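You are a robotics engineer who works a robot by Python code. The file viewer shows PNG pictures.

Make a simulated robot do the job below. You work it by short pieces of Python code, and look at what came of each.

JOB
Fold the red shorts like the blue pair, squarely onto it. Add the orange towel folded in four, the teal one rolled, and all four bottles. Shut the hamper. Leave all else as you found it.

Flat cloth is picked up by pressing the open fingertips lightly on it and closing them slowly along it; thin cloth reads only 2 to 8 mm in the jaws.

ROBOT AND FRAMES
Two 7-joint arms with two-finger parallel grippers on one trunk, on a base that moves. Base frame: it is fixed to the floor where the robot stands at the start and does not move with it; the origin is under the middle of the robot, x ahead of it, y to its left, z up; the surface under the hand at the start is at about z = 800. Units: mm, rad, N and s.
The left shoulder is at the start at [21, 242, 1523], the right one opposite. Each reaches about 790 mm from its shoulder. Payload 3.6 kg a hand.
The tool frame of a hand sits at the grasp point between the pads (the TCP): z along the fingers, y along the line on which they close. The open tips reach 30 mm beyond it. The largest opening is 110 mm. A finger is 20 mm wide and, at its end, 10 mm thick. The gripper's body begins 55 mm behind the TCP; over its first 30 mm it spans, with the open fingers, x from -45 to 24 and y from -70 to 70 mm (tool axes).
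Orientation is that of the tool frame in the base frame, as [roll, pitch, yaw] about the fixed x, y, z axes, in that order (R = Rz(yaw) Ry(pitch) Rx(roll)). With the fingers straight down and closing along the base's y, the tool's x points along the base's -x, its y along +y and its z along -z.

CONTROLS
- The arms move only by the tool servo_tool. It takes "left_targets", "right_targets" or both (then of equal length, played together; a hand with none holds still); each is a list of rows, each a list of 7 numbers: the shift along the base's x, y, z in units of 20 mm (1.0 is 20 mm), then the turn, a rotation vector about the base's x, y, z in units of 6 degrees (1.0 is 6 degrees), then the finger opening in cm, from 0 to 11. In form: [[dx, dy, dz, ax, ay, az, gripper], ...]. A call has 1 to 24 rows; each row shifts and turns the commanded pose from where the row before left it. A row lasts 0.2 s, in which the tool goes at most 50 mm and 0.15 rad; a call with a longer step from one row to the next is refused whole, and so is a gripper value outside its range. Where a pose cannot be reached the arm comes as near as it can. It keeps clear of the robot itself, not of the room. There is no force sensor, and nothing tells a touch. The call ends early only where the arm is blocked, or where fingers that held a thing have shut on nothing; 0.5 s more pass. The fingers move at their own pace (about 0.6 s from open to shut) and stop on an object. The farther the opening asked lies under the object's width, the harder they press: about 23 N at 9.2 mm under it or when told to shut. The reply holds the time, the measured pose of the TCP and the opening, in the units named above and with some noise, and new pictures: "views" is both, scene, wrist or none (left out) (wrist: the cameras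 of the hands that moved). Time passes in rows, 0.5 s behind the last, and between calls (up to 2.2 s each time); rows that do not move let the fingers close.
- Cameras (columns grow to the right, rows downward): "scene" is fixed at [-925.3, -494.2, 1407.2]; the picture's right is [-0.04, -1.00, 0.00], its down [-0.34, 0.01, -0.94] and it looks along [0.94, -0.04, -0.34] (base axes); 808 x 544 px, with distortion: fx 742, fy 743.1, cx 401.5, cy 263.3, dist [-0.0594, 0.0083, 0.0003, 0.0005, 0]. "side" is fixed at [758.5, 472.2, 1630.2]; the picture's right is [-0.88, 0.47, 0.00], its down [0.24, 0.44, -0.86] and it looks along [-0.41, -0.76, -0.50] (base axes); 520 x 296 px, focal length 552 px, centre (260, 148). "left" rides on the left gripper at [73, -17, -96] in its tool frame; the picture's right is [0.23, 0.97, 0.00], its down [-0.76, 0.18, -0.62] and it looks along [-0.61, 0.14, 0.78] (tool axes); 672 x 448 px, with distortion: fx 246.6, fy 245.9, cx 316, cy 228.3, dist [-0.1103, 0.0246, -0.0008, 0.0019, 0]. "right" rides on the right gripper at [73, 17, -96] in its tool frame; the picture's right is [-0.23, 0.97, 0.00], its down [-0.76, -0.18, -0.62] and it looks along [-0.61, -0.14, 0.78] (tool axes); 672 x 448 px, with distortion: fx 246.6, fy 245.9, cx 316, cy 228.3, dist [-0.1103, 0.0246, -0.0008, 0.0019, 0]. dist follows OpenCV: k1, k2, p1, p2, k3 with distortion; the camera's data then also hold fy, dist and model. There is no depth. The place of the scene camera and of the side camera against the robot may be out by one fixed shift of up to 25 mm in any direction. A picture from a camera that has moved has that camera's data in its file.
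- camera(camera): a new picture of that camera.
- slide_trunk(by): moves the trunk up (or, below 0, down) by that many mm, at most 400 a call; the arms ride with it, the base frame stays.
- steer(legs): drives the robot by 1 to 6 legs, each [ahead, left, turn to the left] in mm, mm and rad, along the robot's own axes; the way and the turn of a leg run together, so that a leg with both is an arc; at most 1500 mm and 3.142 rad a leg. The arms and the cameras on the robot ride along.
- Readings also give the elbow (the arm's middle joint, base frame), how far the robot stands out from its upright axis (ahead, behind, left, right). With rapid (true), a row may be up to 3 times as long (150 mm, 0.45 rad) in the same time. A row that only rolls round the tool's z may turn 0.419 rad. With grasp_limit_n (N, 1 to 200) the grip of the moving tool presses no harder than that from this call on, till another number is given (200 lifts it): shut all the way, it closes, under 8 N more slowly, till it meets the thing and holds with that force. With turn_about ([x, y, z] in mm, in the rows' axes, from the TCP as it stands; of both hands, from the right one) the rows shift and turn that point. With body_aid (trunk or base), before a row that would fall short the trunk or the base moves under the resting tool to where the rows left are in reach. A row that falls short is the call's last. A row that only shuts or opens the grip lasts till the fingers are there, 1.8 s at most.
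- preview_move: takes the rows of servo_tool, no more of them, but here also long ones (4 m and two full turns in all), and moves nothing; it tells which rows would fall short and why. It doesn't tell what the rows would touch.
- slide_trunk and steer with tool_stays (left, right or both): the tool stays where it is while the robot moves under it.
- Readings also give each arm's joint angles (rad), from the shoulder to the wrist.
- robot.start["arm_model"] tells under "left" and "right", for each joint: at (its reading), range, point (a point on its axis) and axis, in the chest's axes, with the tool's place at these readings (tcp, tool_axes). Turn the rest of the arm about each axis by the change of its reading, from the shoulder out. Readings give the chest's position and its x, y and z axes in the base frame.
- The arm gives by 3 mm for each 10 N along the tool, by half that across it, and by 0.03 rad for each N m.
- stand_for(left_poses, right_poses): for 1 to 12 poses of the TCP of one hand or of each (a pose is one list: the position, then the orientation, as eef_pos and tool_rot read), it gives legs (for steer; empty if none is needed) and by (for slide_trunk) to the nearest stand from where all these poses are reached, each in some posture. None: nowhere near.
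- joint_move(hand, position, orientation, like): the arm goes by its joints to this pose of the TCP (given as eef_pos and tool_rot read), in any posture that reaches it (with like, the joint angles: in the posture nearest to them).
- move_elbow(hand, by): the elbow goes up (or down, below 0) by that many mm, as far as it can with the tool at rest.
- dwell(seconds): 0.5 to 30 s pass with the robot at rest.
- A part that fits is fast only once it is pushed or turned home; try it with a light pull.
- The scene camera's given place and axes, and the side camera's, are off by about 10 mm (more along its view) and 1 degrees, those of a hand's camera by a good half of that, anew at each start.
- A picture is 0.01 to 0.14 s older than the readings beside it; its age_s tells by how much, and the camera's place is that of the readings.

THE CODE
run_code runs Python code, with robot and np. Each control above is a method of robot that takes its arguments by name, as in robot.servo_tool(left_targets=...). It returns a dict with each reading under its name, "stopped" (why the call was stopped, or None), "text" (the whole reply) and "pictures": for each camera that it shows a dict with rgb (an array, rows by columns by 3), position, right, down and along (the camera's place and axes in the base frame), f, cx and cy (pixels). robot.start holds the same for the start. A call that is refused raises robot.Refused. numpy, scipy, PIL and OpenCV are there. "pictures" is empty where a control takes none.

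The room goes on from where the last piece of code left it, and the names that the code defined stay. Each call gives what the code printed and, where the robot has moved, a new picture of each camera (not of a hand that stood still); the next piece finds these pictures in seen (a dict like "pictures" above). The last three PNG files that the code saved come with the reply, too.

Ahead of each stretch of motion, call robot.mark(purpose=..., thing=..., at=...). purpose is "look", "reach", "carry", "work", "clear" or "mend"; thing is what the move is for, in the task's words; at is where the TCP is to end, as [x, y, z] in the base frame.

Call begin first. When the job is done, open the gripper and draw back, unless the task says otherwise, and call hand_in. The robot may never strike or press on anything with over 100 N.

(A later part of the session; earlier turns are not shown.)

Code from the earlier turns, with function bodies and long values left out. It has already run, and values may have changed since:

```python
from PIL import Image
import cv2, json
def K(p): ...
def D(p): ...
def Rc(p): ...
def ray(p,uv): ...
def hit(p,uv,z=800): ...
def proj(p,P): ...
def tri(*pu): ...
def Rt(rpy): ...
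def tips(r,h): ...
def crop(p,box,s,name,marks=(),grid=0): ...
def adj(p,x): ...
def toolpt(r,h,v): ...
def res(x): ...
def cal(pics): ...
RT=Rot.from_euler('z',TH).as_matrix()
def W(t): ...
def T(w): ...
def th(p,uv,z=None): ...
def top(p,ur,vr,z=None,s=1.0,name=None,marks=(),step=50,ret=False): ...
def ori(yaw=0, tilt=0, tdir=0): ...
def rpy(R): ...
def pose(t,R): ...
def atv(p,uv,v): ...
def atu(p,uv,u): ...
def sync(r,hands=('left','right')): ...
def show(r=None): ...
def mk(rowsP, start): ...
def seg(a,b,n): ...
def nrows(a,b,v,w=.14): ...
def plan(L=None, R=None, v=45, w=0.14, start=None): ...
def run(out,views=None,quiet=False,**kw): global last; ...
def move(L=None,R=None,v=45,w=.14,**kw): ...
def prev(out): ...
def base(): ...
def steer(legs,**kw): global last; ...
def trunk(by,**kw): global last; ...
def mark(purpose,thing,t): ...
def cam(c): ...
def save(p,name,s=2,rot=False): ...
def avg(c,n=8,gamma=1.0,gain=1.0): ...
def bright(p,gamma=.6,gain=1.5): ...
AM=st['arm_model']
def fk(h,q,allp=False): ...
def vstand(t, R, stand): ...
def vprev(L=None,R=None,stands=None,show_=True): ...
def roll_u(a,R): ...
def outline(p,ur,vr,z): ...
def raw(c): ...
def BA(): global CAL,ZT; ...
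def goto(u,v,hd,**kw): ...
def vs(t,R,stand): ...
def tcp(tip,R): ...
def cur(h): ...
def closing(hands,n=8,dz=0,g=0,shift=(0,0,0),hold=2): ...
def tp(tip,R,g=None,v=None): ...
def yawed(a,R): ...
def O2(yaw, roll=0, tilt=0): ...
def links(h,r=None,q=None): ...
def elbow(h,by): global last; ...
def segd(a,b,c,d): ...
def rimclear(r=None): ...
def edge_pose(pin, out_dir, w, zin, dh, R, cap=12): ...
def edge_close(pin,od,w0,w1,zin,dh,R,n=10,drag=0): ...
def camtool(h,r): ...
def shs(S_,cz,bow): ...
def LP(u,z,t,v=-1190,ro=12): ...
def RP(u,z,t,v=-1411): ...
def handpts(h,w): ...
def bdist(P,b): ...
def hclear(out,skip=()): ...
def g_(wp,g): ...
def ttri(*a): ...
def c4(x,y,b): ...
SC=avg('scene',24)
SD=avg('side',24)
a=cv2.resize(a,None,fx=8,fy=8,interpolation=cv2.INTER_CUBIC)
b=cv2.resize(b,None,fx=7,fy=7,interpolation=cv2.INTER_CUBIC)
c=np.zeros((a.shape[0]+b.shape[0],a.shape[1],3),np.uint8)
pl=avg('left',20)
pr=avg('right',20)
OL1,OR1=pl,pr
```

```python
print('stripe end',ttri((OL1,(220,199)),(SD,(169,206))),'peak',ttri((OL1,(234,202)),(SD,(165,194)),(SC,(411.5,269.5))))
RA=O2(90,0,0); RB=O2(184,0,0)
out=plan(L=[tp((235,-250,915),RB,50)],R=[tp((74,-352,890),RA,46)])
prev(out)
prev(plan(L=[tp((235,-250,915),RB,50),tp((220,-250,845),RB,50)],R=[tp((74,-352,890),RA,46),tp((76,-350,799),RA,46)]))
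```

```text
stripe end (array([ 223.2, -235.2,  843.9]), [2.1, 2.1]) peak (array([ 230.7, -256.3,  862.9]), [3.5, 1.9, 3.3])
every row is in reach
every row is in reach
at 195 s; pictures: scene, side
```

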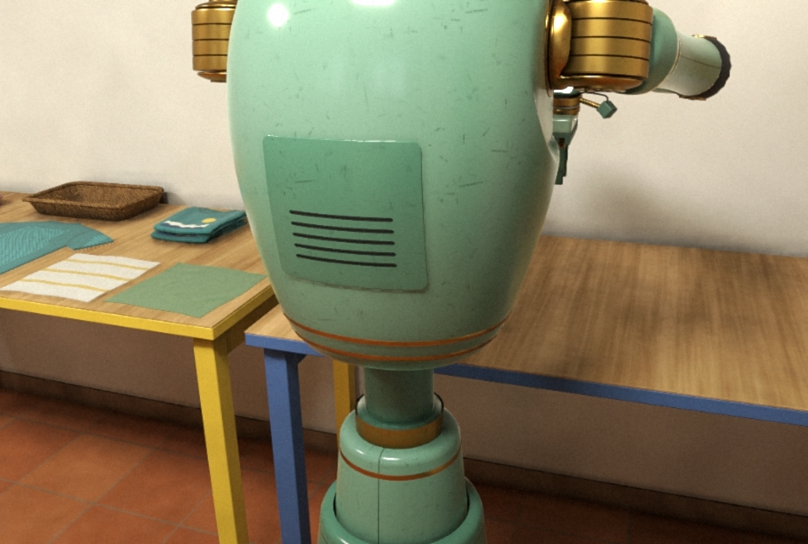

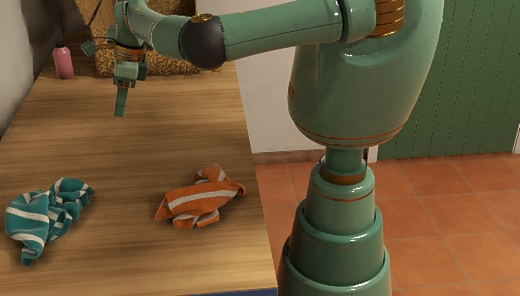

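```python
mark('reach','orange towel',(220,-250,878))
run(out)
pl=avg('left',10); pr=avg('right',10); OL2,OR2=pl,pr
crop(bright(pl,.7,1.5),(180,80,460,300),4,'l.png',grid=20)
crop(bright(pr,.7,1.5),(160,60,460,300),4,'r.png',grid=20)
```

```text
left T [ 235.3 -248.9  945.2] err [0.3 1.1 0.2] z [-0.  0. -1.] y [ 0.07 -1.   -0.  ] grip 49.8 elb [  79.  -21. 1221.] q [ 1.24  0.49 -1.64  1.51  1.7  -1.56 -1.54]
right T [  74.3 -352.2  920.9] err [ 0.3 -0.2  0.9] z [ 0.01 -0.   -1.  ] y [-1.    0.   -0.01] grip 45.6 elb [  86. -633. 1176.] q [ 1.12  0.12 -1.79  1.72  1.53 -1.68  0.65]
base [-220.02 -381.01] 0.2 chest [-205.89 -385.06 1332.  ] t 197.7 stopped None
at 198 s; pictures: scene, right, left, side, l.png, r.png
```

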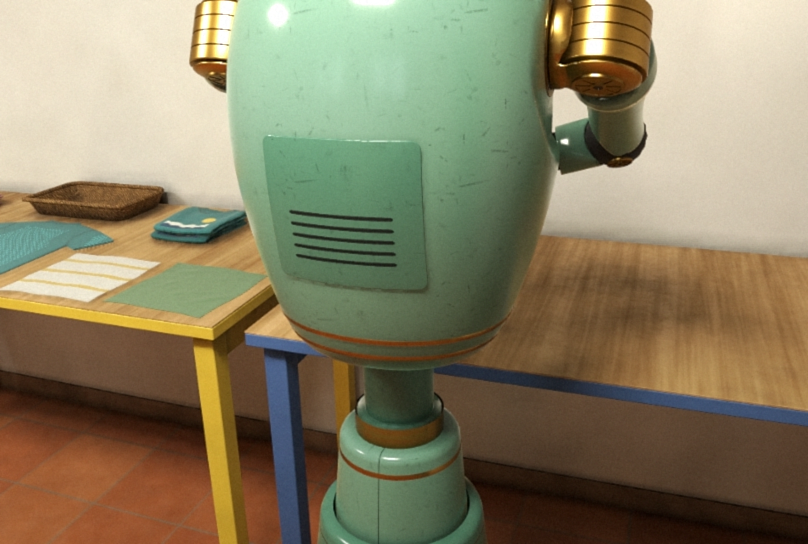

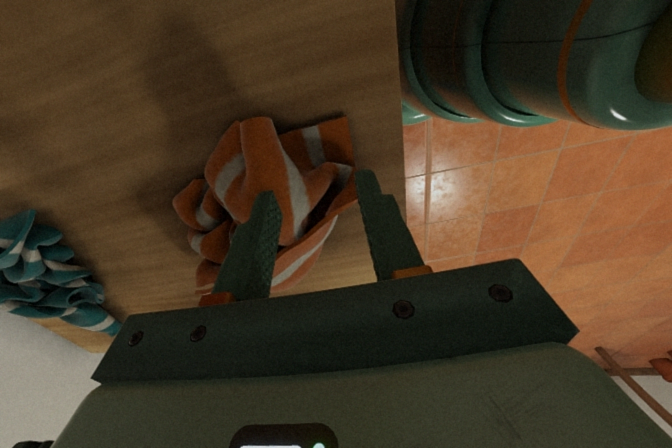

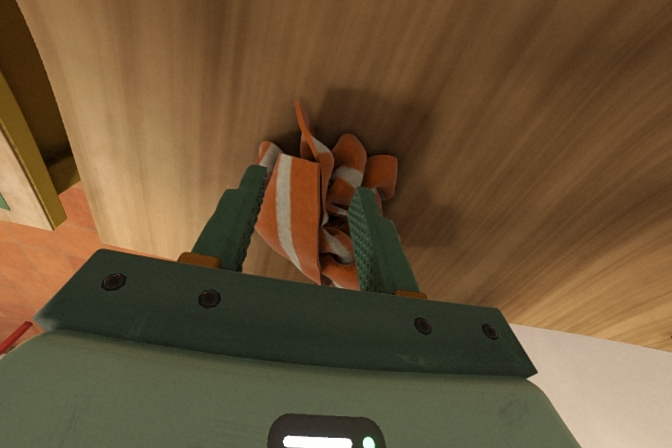

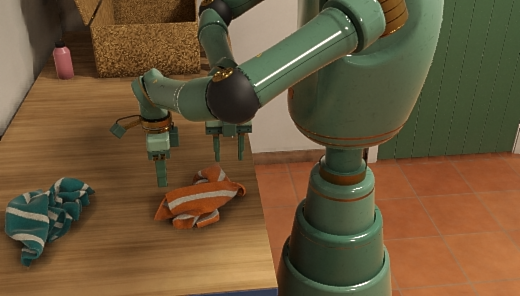

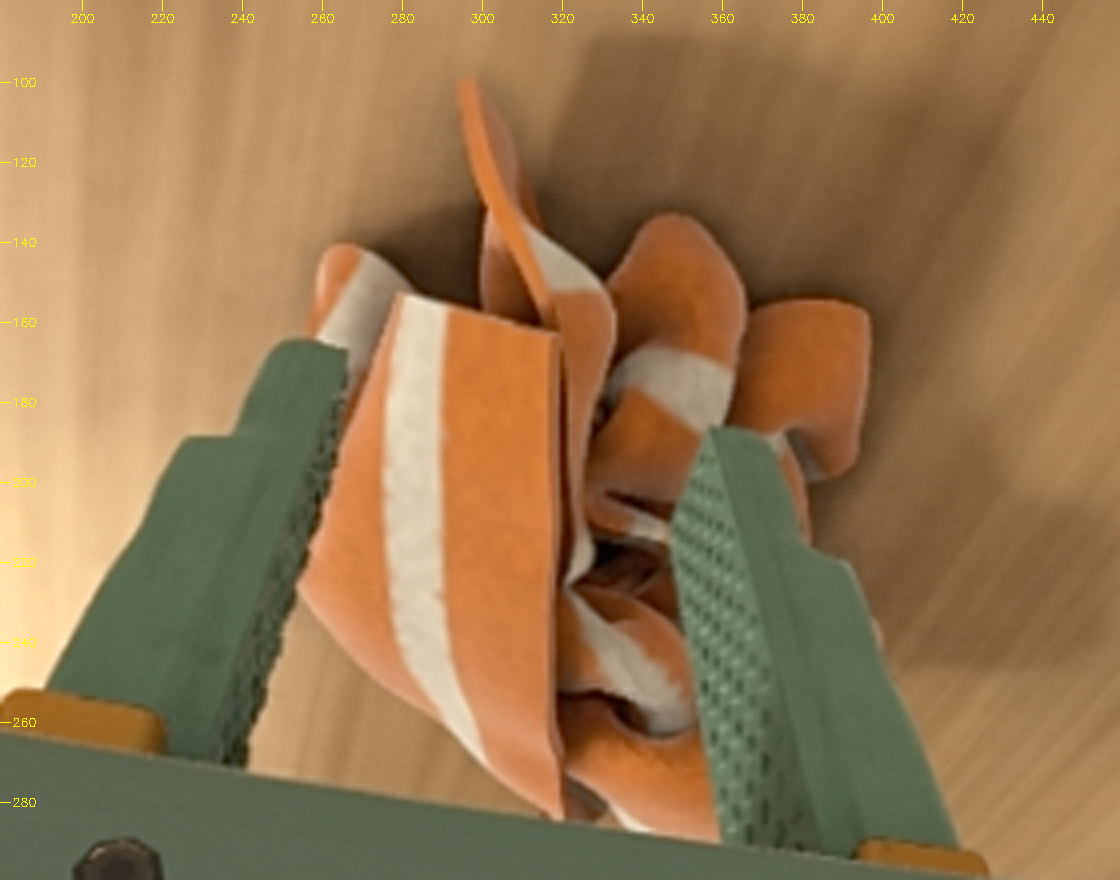

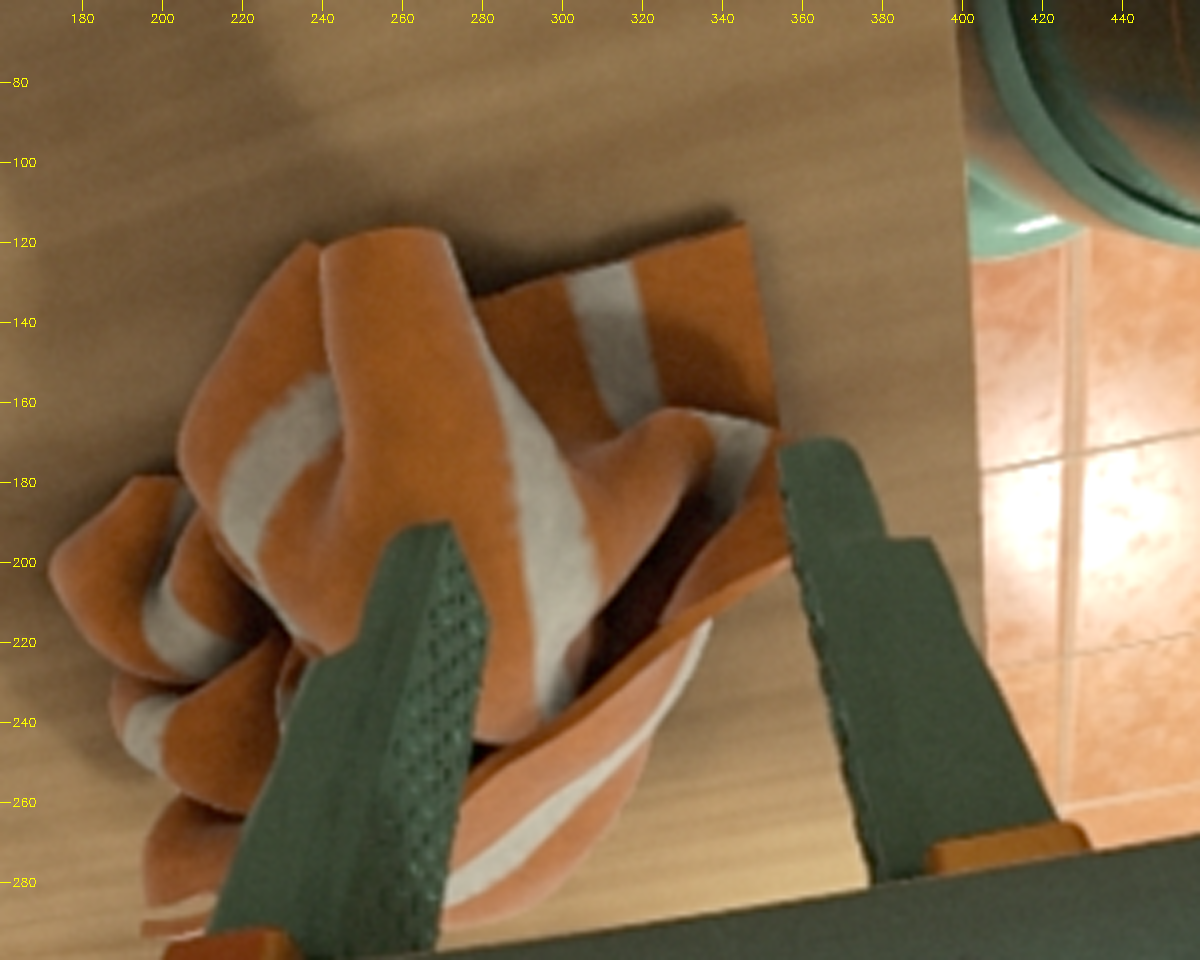

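```python
bL=(180,80); bR=(160,60)
print('B',ttri((OL2,c4(557,335,bL)),(OL1,(234,202.5)),(SD,(165,194))))
print('B',ttri((OL2,c4(557,335,bL)),(SD,(165,194))))
print('stripe in',ttri((OL2,c4(445,305,bL)),(SD,(167.5,203))))
print('stripe out',ttri((OL2,c4(400,292,bL)),(SD,(170,210))))
print('flap tip',ttri((OL2,c4(467,78,bL)),(SD,(153.5,219))))
print('A',th(OR2,c4(745,225,bR),801),th(OR2,c4(778,420,bR),799),th(OR2,c4(475,300,bR),799),th(OR2,c4(632,262,bR),799),th(OR2,c4(570,275,bR),799))
# AB edge: project on plane v=const from side cam
for x,y in[(165,194),(175,188.5),(190,185),(205,182.5),(220,181)]:
    print([atv(SD,(x,y),v).round() for v in(-256,-266,-276)])
for x,y in[(557,335),(556,450),(554,600),(554,720),(562,815)]:
    print([th(OL2,c4(x,y,bL),z).round() for z in(860,875,890)])
sd=avg('side',16); crop(sd,(140,150,260,245),9,'b.png',grid=10)
crop(bright(OL2,.7,1.5),(270,90,370,240),7,'l.png',grid=10)
```

```text
B (array([ 230.7, -258.9,  862.1]), [0.7, 1.7, 1.1])
B (array([ 229.9, -258.6,  862.7]), [0.3, 0.3])
stripe in (array([ 224.6, -237.3,  851.7]), [0.7, 0.7])
stripe out (array([ 219.5, -227.8,  838.5]), [0.5, 0.5])
flap tip (array([ 259.7, -230.2,  814.1]), [0.5, 0.5])
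A [[  46.05 -369.02  801.  ]] [[  46.12 -323.59  799.  ]] [[ 105.32 -367.05  799.  ]] [[  70.47 -366.59  799.  ]] [[  83.92 -367.12  799.  ]]
[array([[ 229., -256.,  865.]]), array([[ 230., -266.,  858.]]), array([[ 231., -276.,  851.]])]
[array([[ 205., -256.,  878.]]), array([[ 206., -266.,  872.]]), array([[ 207., -276.,  865.]])]
[array([[ 170., -256.,  886.]]), array([[ 171., -266.,  879.]]), array([[ 171., -276.,  872.]])]
[array([[ 136., -256.,  890.]]), array([[ 136., -266.,  883.]]), array([[ 136., -276.,  877.]])]
[array([[ 101., -256.,  892.]]), array([[ 101., -266.,  885.]]), array([[ 100., -276.,  878.]])]
[array([[ 229., -259.,  860.]]), array([[ 235., -257.,  875.]]), array([[ 241., -254.,  890.]])]
[array([[ 205., -267.,  860.]]), array([[ 213., -264.,  875.]]), array([[ 221., -261.,  890.]])]
[array([[ 167., -278.,  860.]]), array([[ 178., -274.,  875.]]), array([[ 189., -270.,  890.]])]
[array([[ 129., -290.,  860.]]), array([[ 143., -285.,  875.]]), array([[ 158., -280.,  890.]])]
[array([[  93., -304.,  860.]]), array([[ 110., -298.,  875.]]), array([[ 128., -292.,  890.]])]
at 198 s; pictures: b.png, l.png
```

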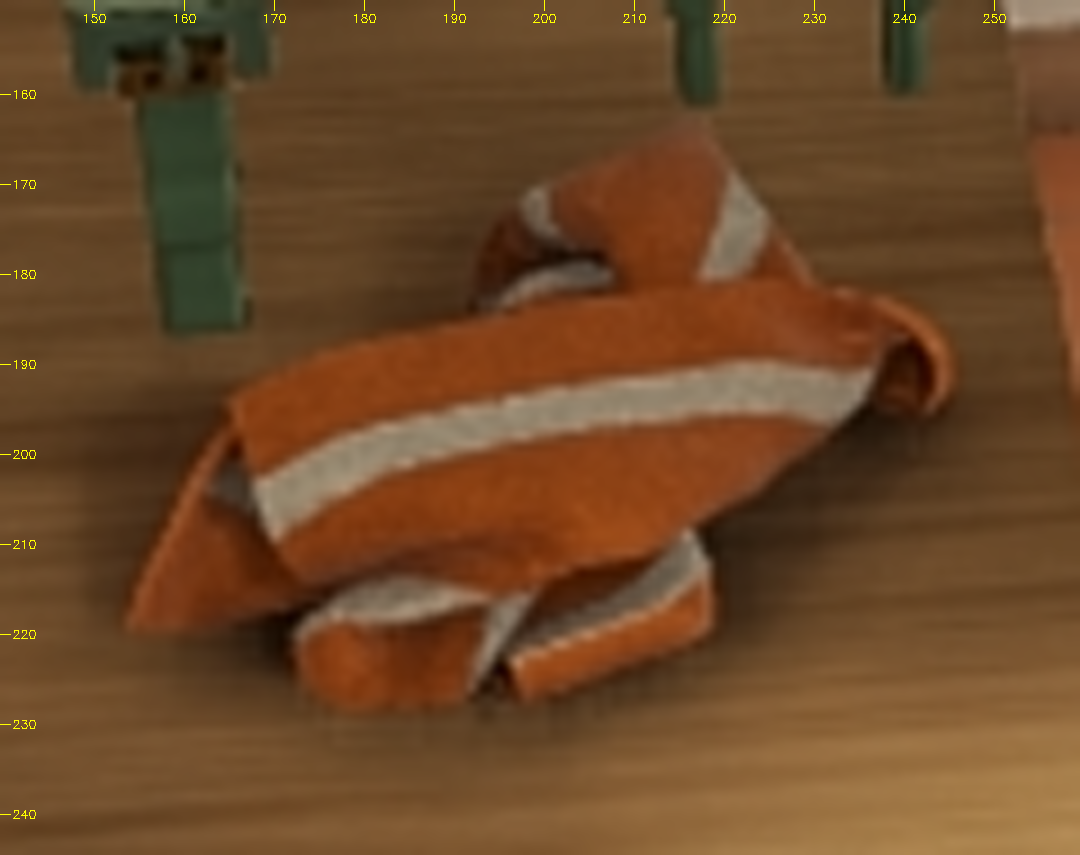

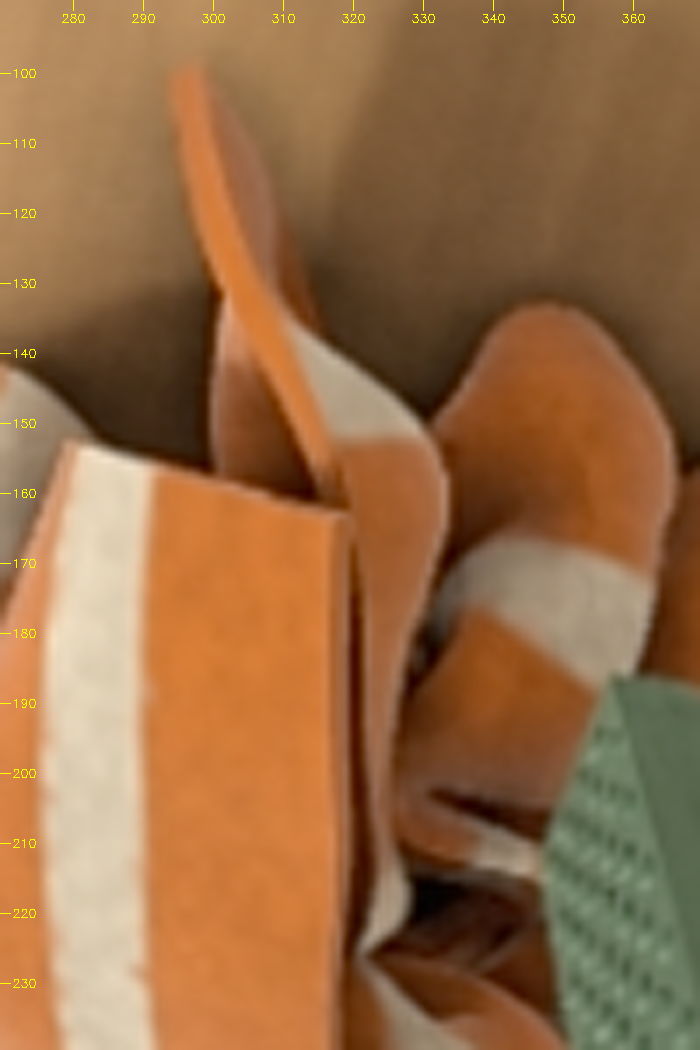

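```python
def epi(p,uv,q,zs=(820,835,850,865,880)):
    return [proj(q,hit(p,uv,z))[0] for z in zs]
ptsL=[(320.5,226),(327,216),(323,229),(350,258),(340,228),(322,163),(332,160),(330,258),(322,268)]
im=cv2.resize(bright(OR1,.6,2.6)['rgb'][190:275,390:500],None,fx=10,fy=10,interpolation=cv2.INTER_CUBIC)
im2=cv2.resize(bright(OL2,.7,1.6)['rgb'][150:290,290:380],None,fx=7,fy=7,interpolation=cv2.INTER_CUBIC)
for i,uv in enumerate(ptsL):
    col=[(255,0,255),(0,255,0),(0,255,255),(255,255,0),(80,80,255),(255,255,255),(255,0,0),(0,160,255),(160,255,160)][i]
    E=epi(OL2,uv,OR1)
    for k,e in enumerate(E): cv2.circle(im,(int((e[0]-390+.5)*10),int((e[1]-190+.5)*10)),2+k,col,1)
    cv2.circle(im2,(int((uv[0]-290+.5)*7),int((uv[1]-150+.5)*7)),4,col,-1)
Image.fromarray(im).save('a.png'); Image.fromarray(im2).save('b.png')
crop(bright(OR2,.6,2.2),(180,200,340,300),7,'c.png',grid=10)
```

```text
at 198 s; pictures: a.png, b.png, c.png
```

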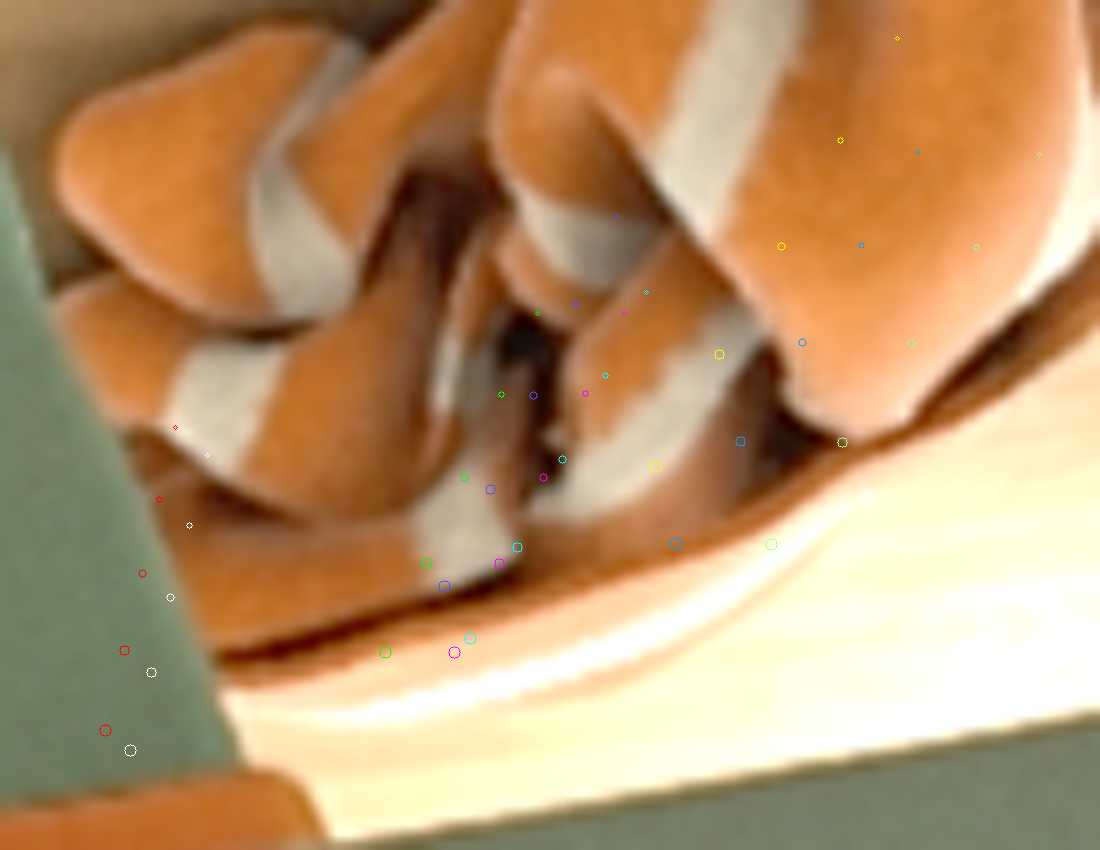

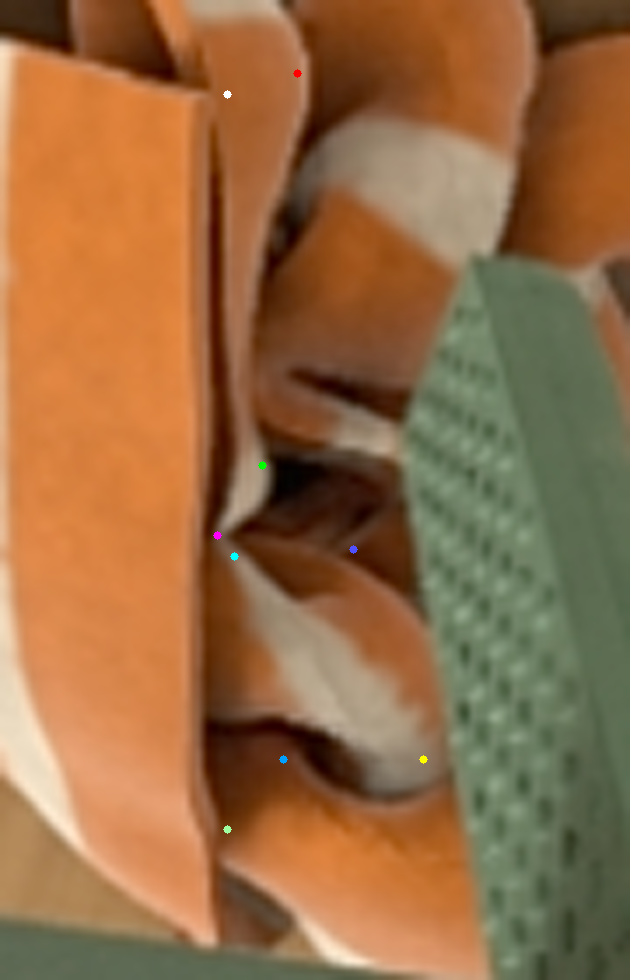

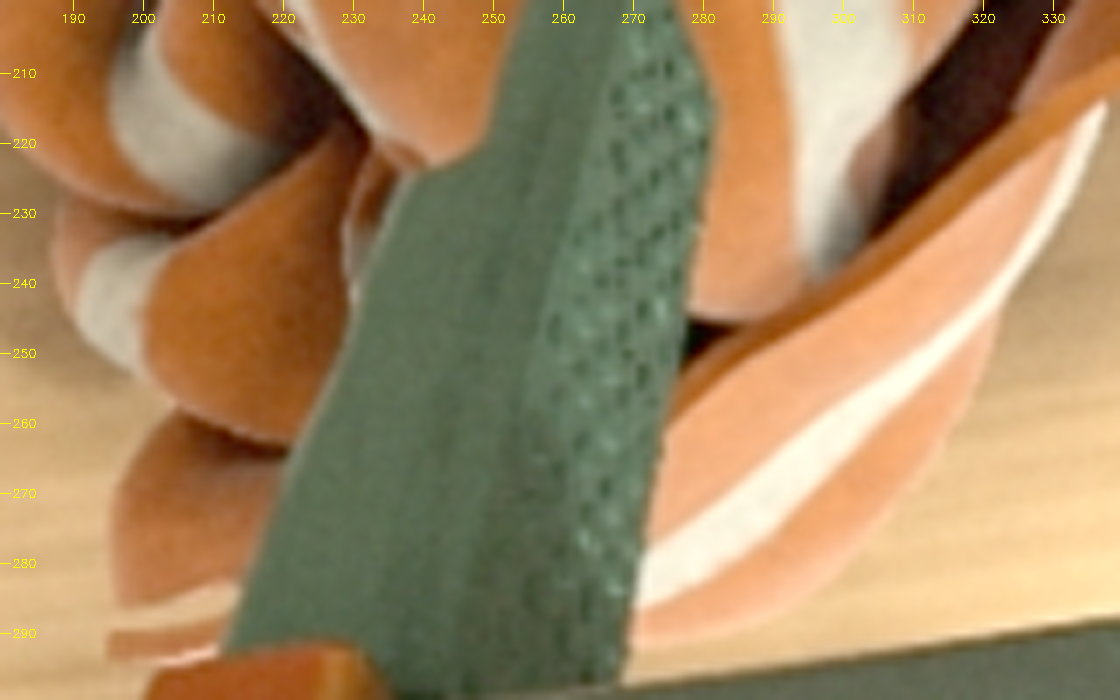

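```python
RB=ori(286,20,196); Ab=RT.T@RB; zB=Ab[:,2]; yB=Ab[:,1]*np.sign(Ab[0,1]); print(zB,yB)
E=np.array([226,-242,854.]); F=E+6*yB+25*zB; wB=54; tipB=F-wB/2*yB; print(F,tipB,F-wB*yB)
out=plan(L=[tp(tipB-48*zB,RB,wB)],R=[tp((54,-356,830),RA,30)])
prev(plan(L=[tp(tipB-48*zB,RB,wB),tp(tipB,RB,wB)],R=[tp((54,-356,830),RA,30),tp((66,-356,801),RA,46)]))
print(len(out['left']))
run(out)
pl=avg('left',10); pr=avg('right',10); OL3,OR3=pl,pr
crop(bright(pl,.7,1.5),(180,80,460,300),4,'l.png',grid=20,marks=proj(pl,[W(E),W(F),W(F-wB*yB),W((230,-259,862))]))
crop(bright(pr,.7,1.5),(160,60,460,300),4,'r.png',grid=20,marks=proj(pr,[W((46,-369,801)),W((88,-366,801)),W((88,-346,801))]))
```

```text
[-0.33 -0.09 -0.94] [ 0.9   0.26 -0.34]
[ 223.2  -242.8   828.46] [ 198.81 -249.8   837.69] [ 174.42 -256.79  846.92]
every row is in reach
13
left T [ 225.  -241.3  911.2] err [0.6 1.1 0.2] z [-0.33 -0.09 -0.94] y [ 0.9   0.26 -0.34] grip 52.8 elb [  90.  -54. 1217.] q [ 1.24  0.38 -1.76  1.13  2.15 -1.56 -0.12]
right T [  55.  -355.6  861.6] err [1.  0.4 1.6] z [-0.  0. -1.] y [-1.  0.  0.] grip 29.6 elb [  64. -631. 1142.] q [ 0.99  0.11 -1.84  1.61  1.37 -1.57  0.58]
base [-220.02 -381.01] 0.2 chest [-205.95 -385.19 1332.5 ] t 200.8 stopped None
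at 201 s; pictures: scene, right, left, side, l.png, r.png
```

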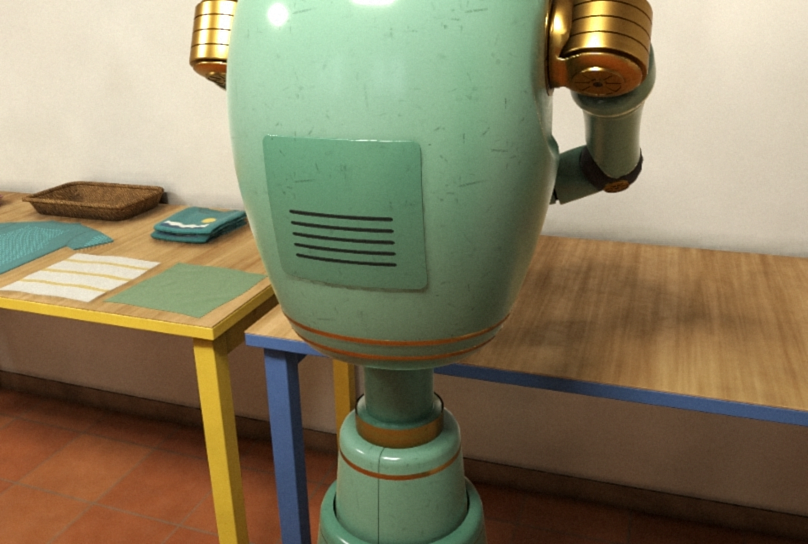

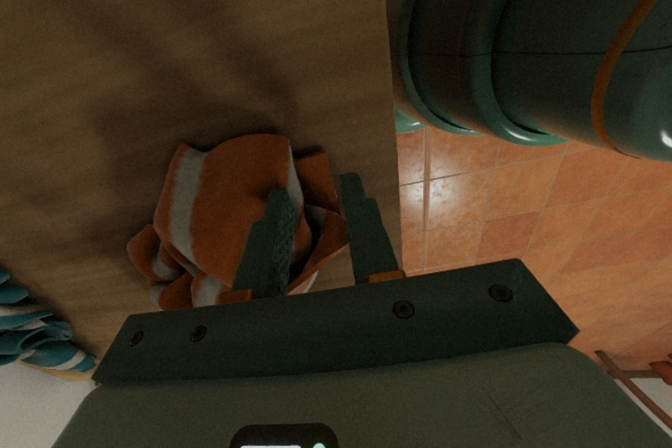

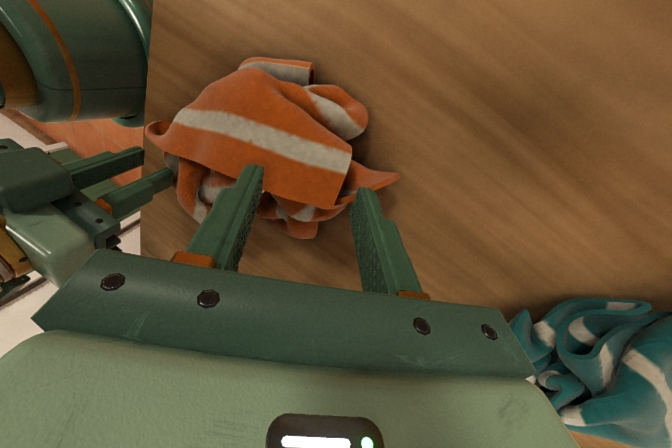

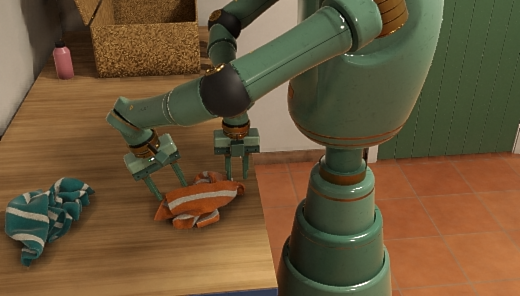

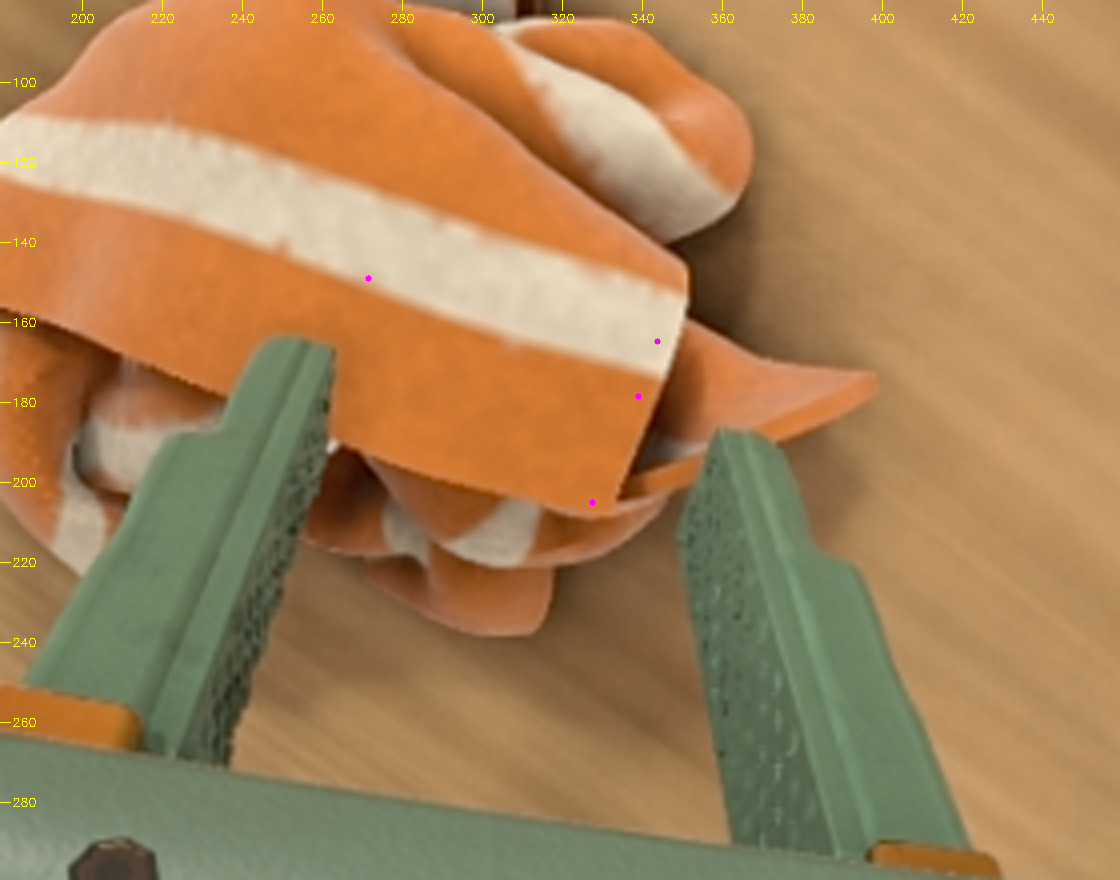

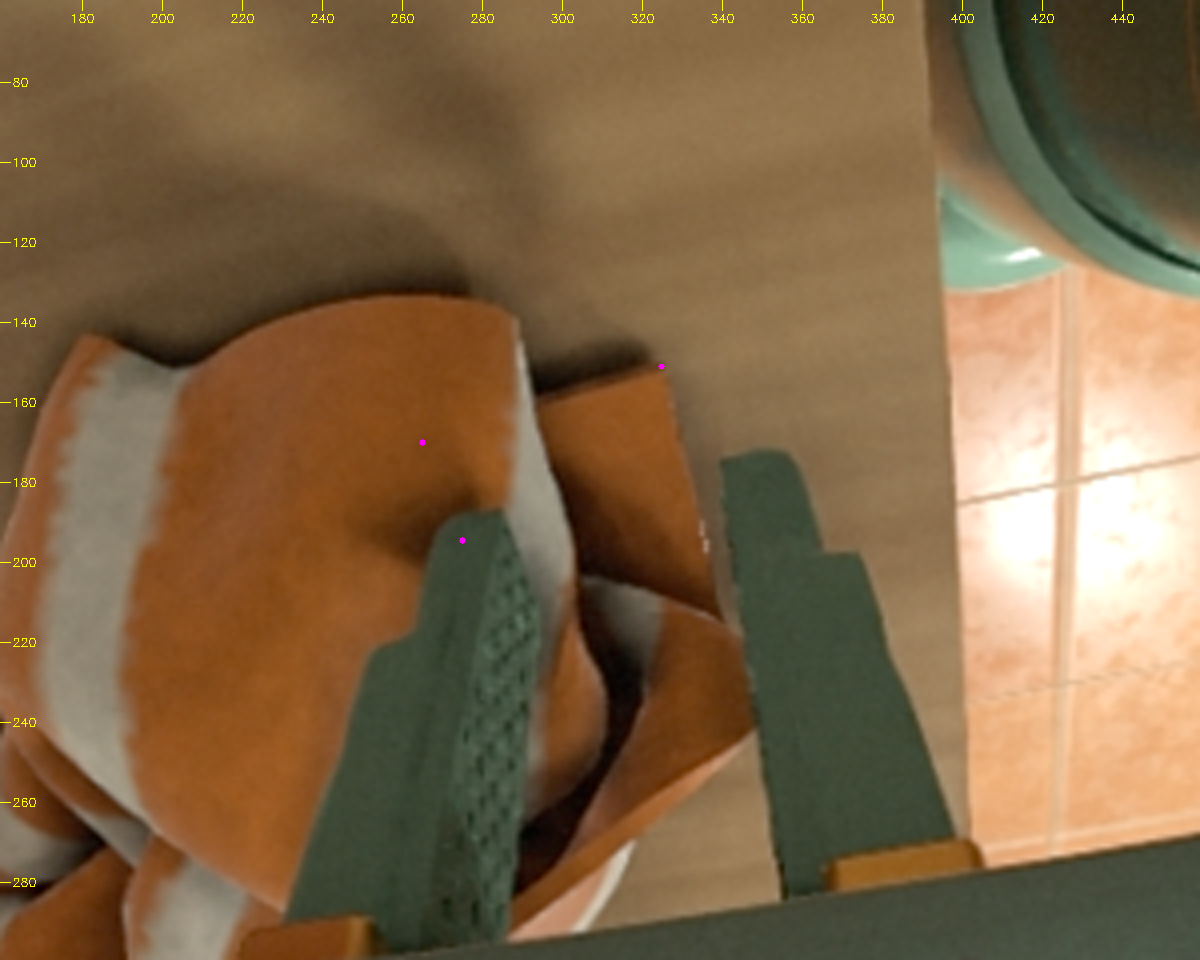

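```python
print('B',ttri((OL3,c4(612,516,bL)),(OL2,c4(557,335,bL))), ttri((OL3,c4(612,516,bL)),(OL2,c4(557,335,bL)),(SD,(165,194))))
print('B at 862',th(OL3,c4(612,516,bL),862),'E',th(OL3,c4(655,400,bL),854),'stripe',th(OL3,c4(660,383,bL),851.7),th(OL3,c4(688,298,bL),838.5))
print('flap',ttri((OL3,c4(876,382,bL)),(OL2,c4(467,78,bL))))
print('hump front',ttri((OR2,c4(487,350,bR)),(SC,(460,317))),[atv(OR2,c4(505,380,bR),v).round() for v in(-370,-360,-350)])
print('A',ttri((OR3,c4(660,368,bR)),(OR2,c4(745,225,bR))), th(OR3,c4(715,610,bR),800))
sd=avg('side',16); crop(sd,(140,140,270,245),8,'b.png',grid=10)
crop(bright(OL3,.7,1.6),(60,80,260,260),5,'l.png',grid=20)
```

```text
B (array([ 233. , -257. ,  866.8]), [1.2, 1.2]) (array([ 231.4, -258. ,  863.7]), [2.5, 0.7, 1.9])
B at 862 [[ 233.98 -258.98  862.  ]] E [[ 228.55 -240.89  854.  ]] stripe [[ 227.62 -238.96  851.7 ]] [[ 223.26 -229.17  838.5 ]]
flap (array([ 261.1, -229.5,  815.9]), [0.8, 0.8])
hump front (array([  97.9, -378.4,  837. ]), [10.0, 10.0]) [array([[  91., -370.,  861.]]), array([[  97., -360.,  833.]]), array([[ 103., -350.,  805.]])]
A (array([  46.1, -369.5,  802.9]), [0.0, 0.0]) [[  46.8  -319.28  800.  ]]
at 201 s; pictures: b.png, l.png
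```

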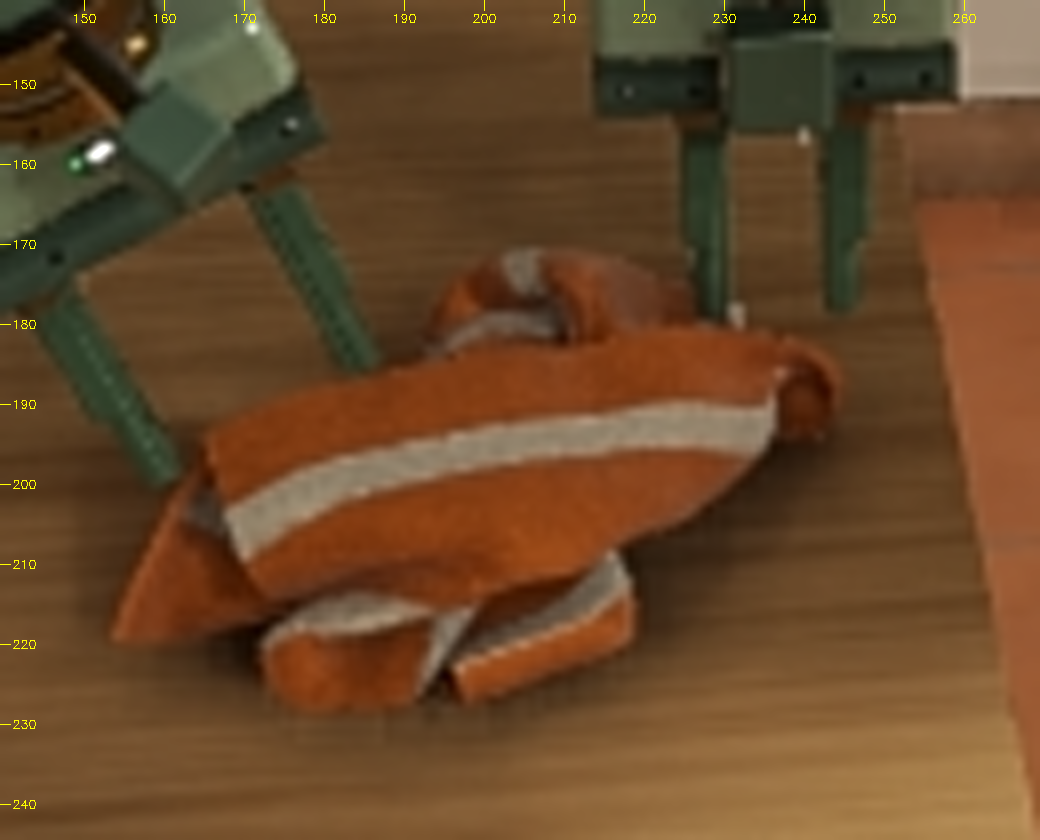

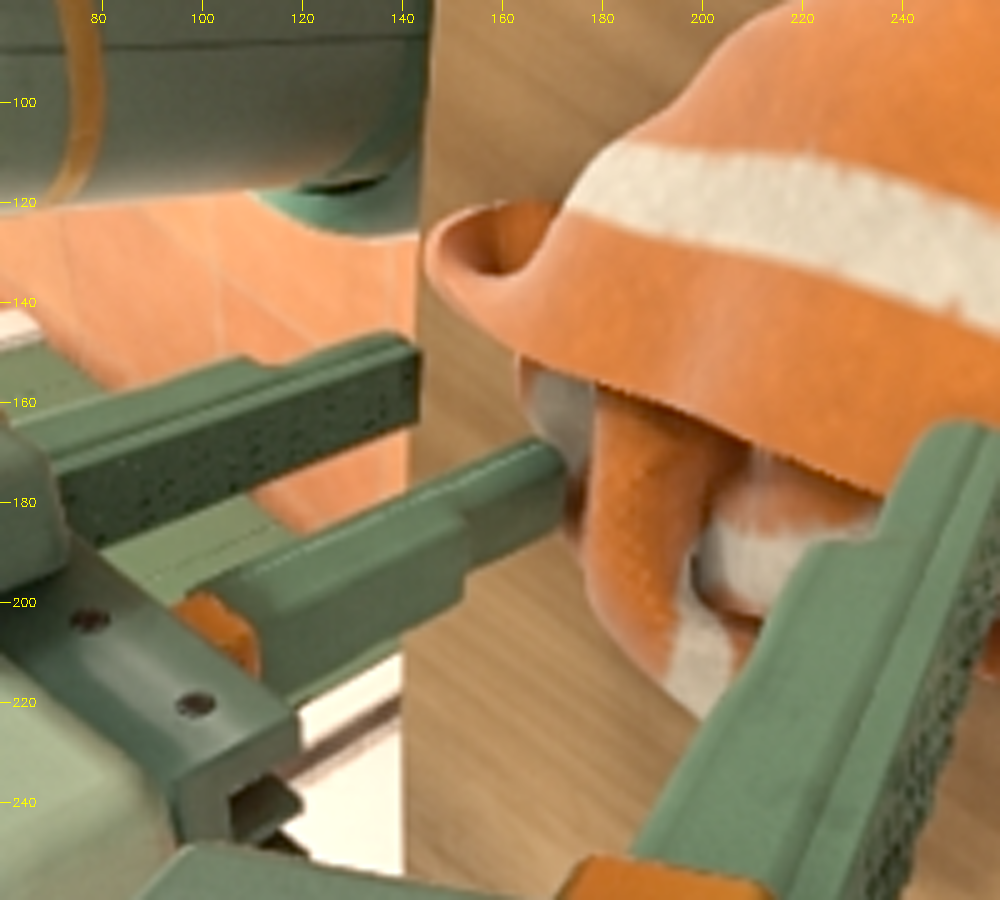

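```python
E=np.array([228.5,-241,854.]); F=E+5*yB+25*zB; tipB=F-wB/2*yB
o1=plan(L=[tp(tipB,RB,wB,17)]); o2=plan(L=[tp(tipB+3*yB,RB,0,.45)],start={'left':o1['left'][-1]})
L_=o1['left']+o2['left']+[o2['left'][-1]]*2
R_=plan(R=[tp((78,-356,838),RA,30,9),tp((86,-356,860),RA,30,12),tp((78,-356,885),RA,30,15),tp((54,-356,880),RA,30,15),tp((54,-356,845),RA,30,15)])['right']
print(len(L_),len(R_))
n=max(len(L_),len(R_)); L_+=[L_[-1]]*(n-len(L_)); R_+=[R_[-1]]*(n-len(R_))
run({'left':L_,'right':R_})
pl=avg('left',8); pr=avg('right',8)
crop(bright(pl,.7,1.5),(180,80,460,300),4,'l.png',grid=20)
crop(bright(pr,.7,1.5),(160,60,460,300),4,'r.png',grid=20,marks=proj(pr,[W((46,-369,801)),W((88,-366,801)),W((88,-346,801))]))
```

```text
12 12
left T [ 213.6 -244.9  866.3] err [0.7 0.5 1.1] z [-0.33 -0.09 -0.94] y [ 0.9   0.26 -0.34] grip 6.3 elb [  82.  -69. 1190.] q [ 1.15  0.33 -1.75  1.03  2.08 -1.49 -0.18]
right T [  54.8 -355.1  875.9] err [0.8 0.9 0.9] z [-0.  0. -1.] y [-1.  0.  0.] grip 29.6 elb [  70. -632. 1150.] q [ 1.02  0.11 -1.84  1.66  1.41 -1.59  0.61]
base [-220.02 -381.01] 0.2 chest [-205.98 -385.1  1332.5 ] t 203.6 stopped None
at 204 s; pictures: scene, right, left, side, l.png, r.png
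```

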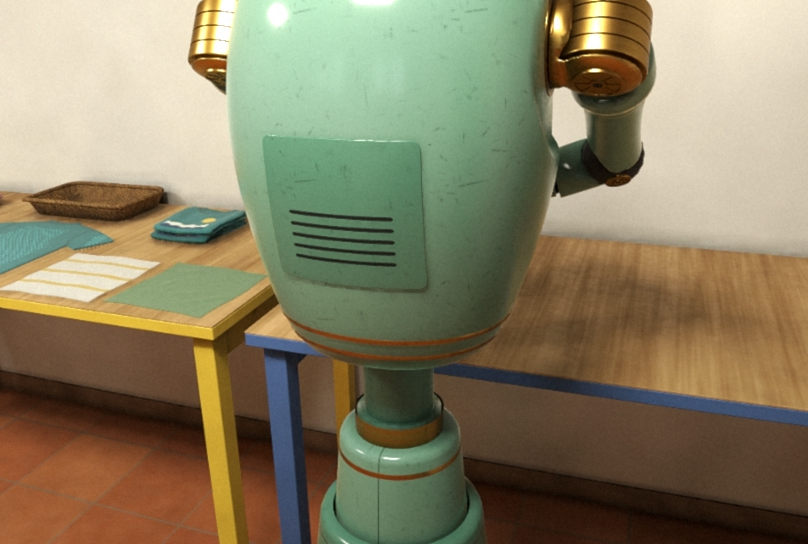

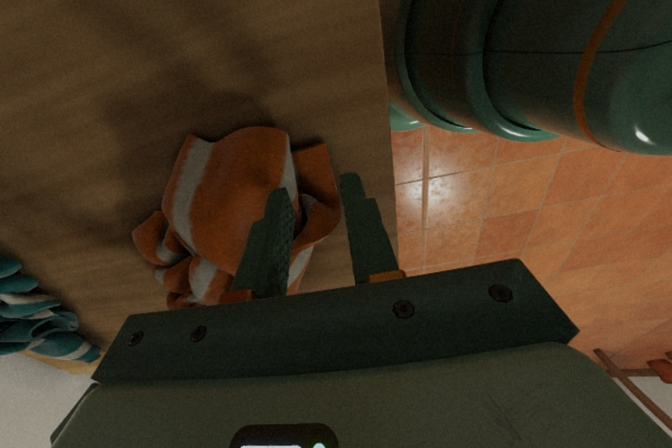

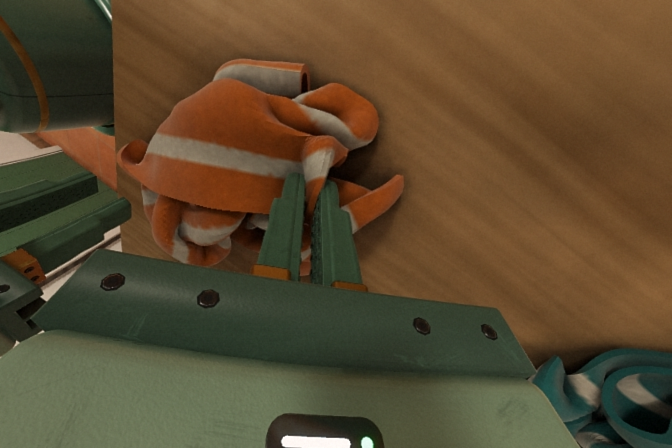

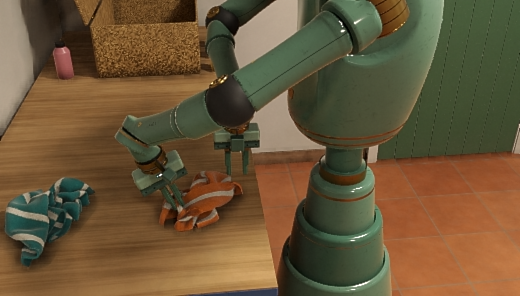

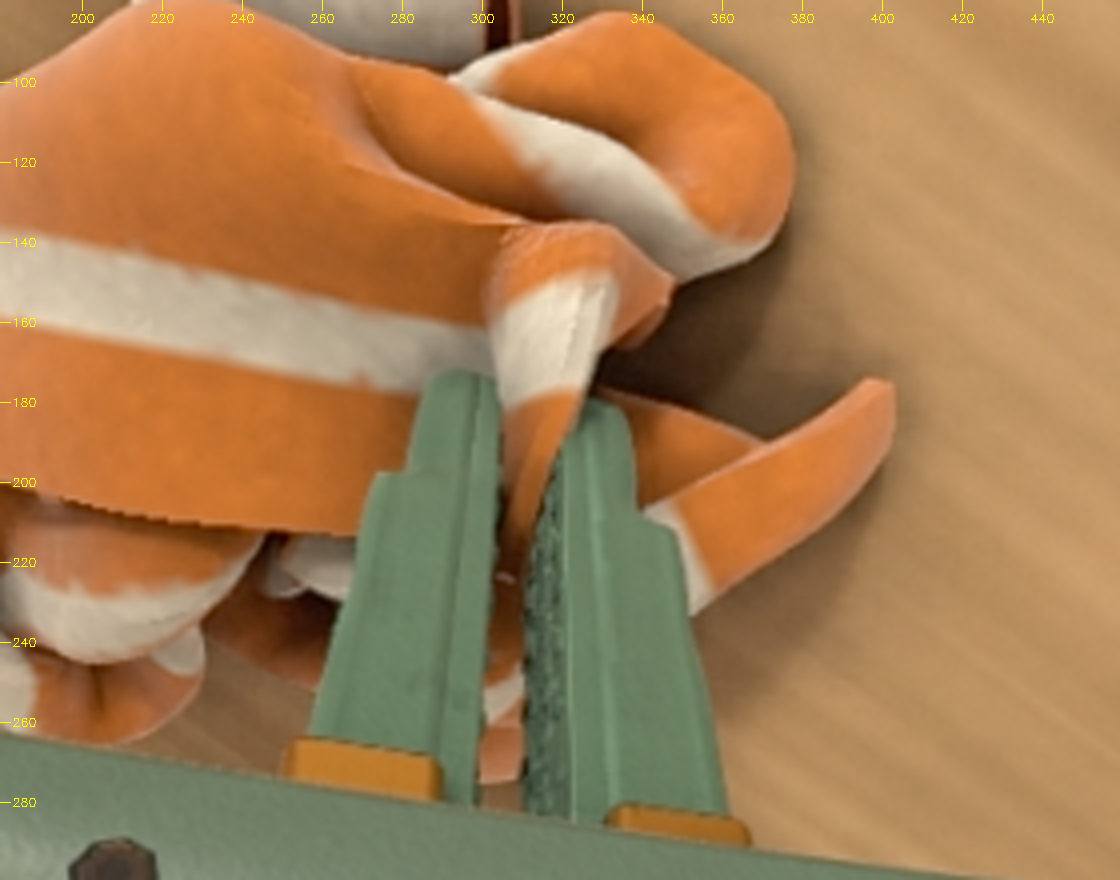

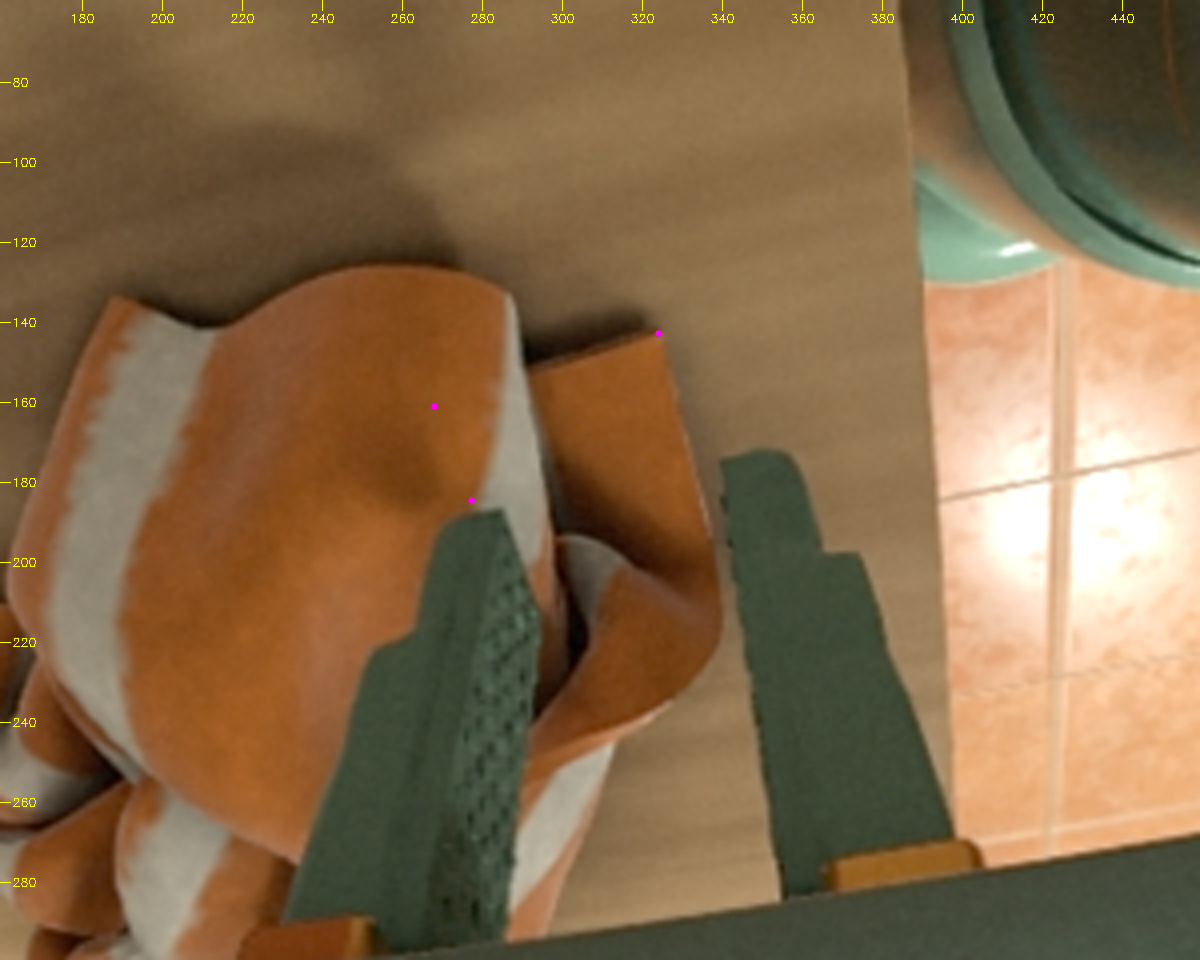

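```python
od=np.array([-1.,0]); pin=np.array([87.,-354])
t0,R0r=edge_pose(pin,od,46,800.5,2.5,RA)
mark('reach','orange towel',tcp(t0,R0r))
out=plan(R=[tp((45,-355,832),RA,16,12),tp((45,-355,808),RA,16,12),tp(t0+[0,0,6],R0r,46,6),tp(t0,R0r,46,3)])
run(out)
pr=avg('right',8)
crop(bright(pr,.7,1.5),(160,60,460,300),4,'r.png',grid=20)
```

```text
left T [ 213.5 -244.9  866.4] err [0.6 0.5 1.2] z [-0.33 -0.09 -0.94] y [ 0.9   0.26 -0.34] grip 6.3 elb [  82.  -69. 1190.] q [ 1.15  0.33 -1.75  1.03  2.08 -1.49 -0.18]
right T [  64.  -353.1  831.3] err [1.3 0.9 1.9] z [ 0.04  0.   -1.  ] y [-1.    0.   -0.04] grip 45.6 elb [  53. -622. 1129.] q [ 0.94  0.08 -1.86  1.5   1.27 -1.49  0.52]
base [-220.02 -381.01] 0.2 chest [-206.13 -385.26 1332.5 ] t 205.7 stopped None
at 206 s; pictures: scene, right, side, r.png
```

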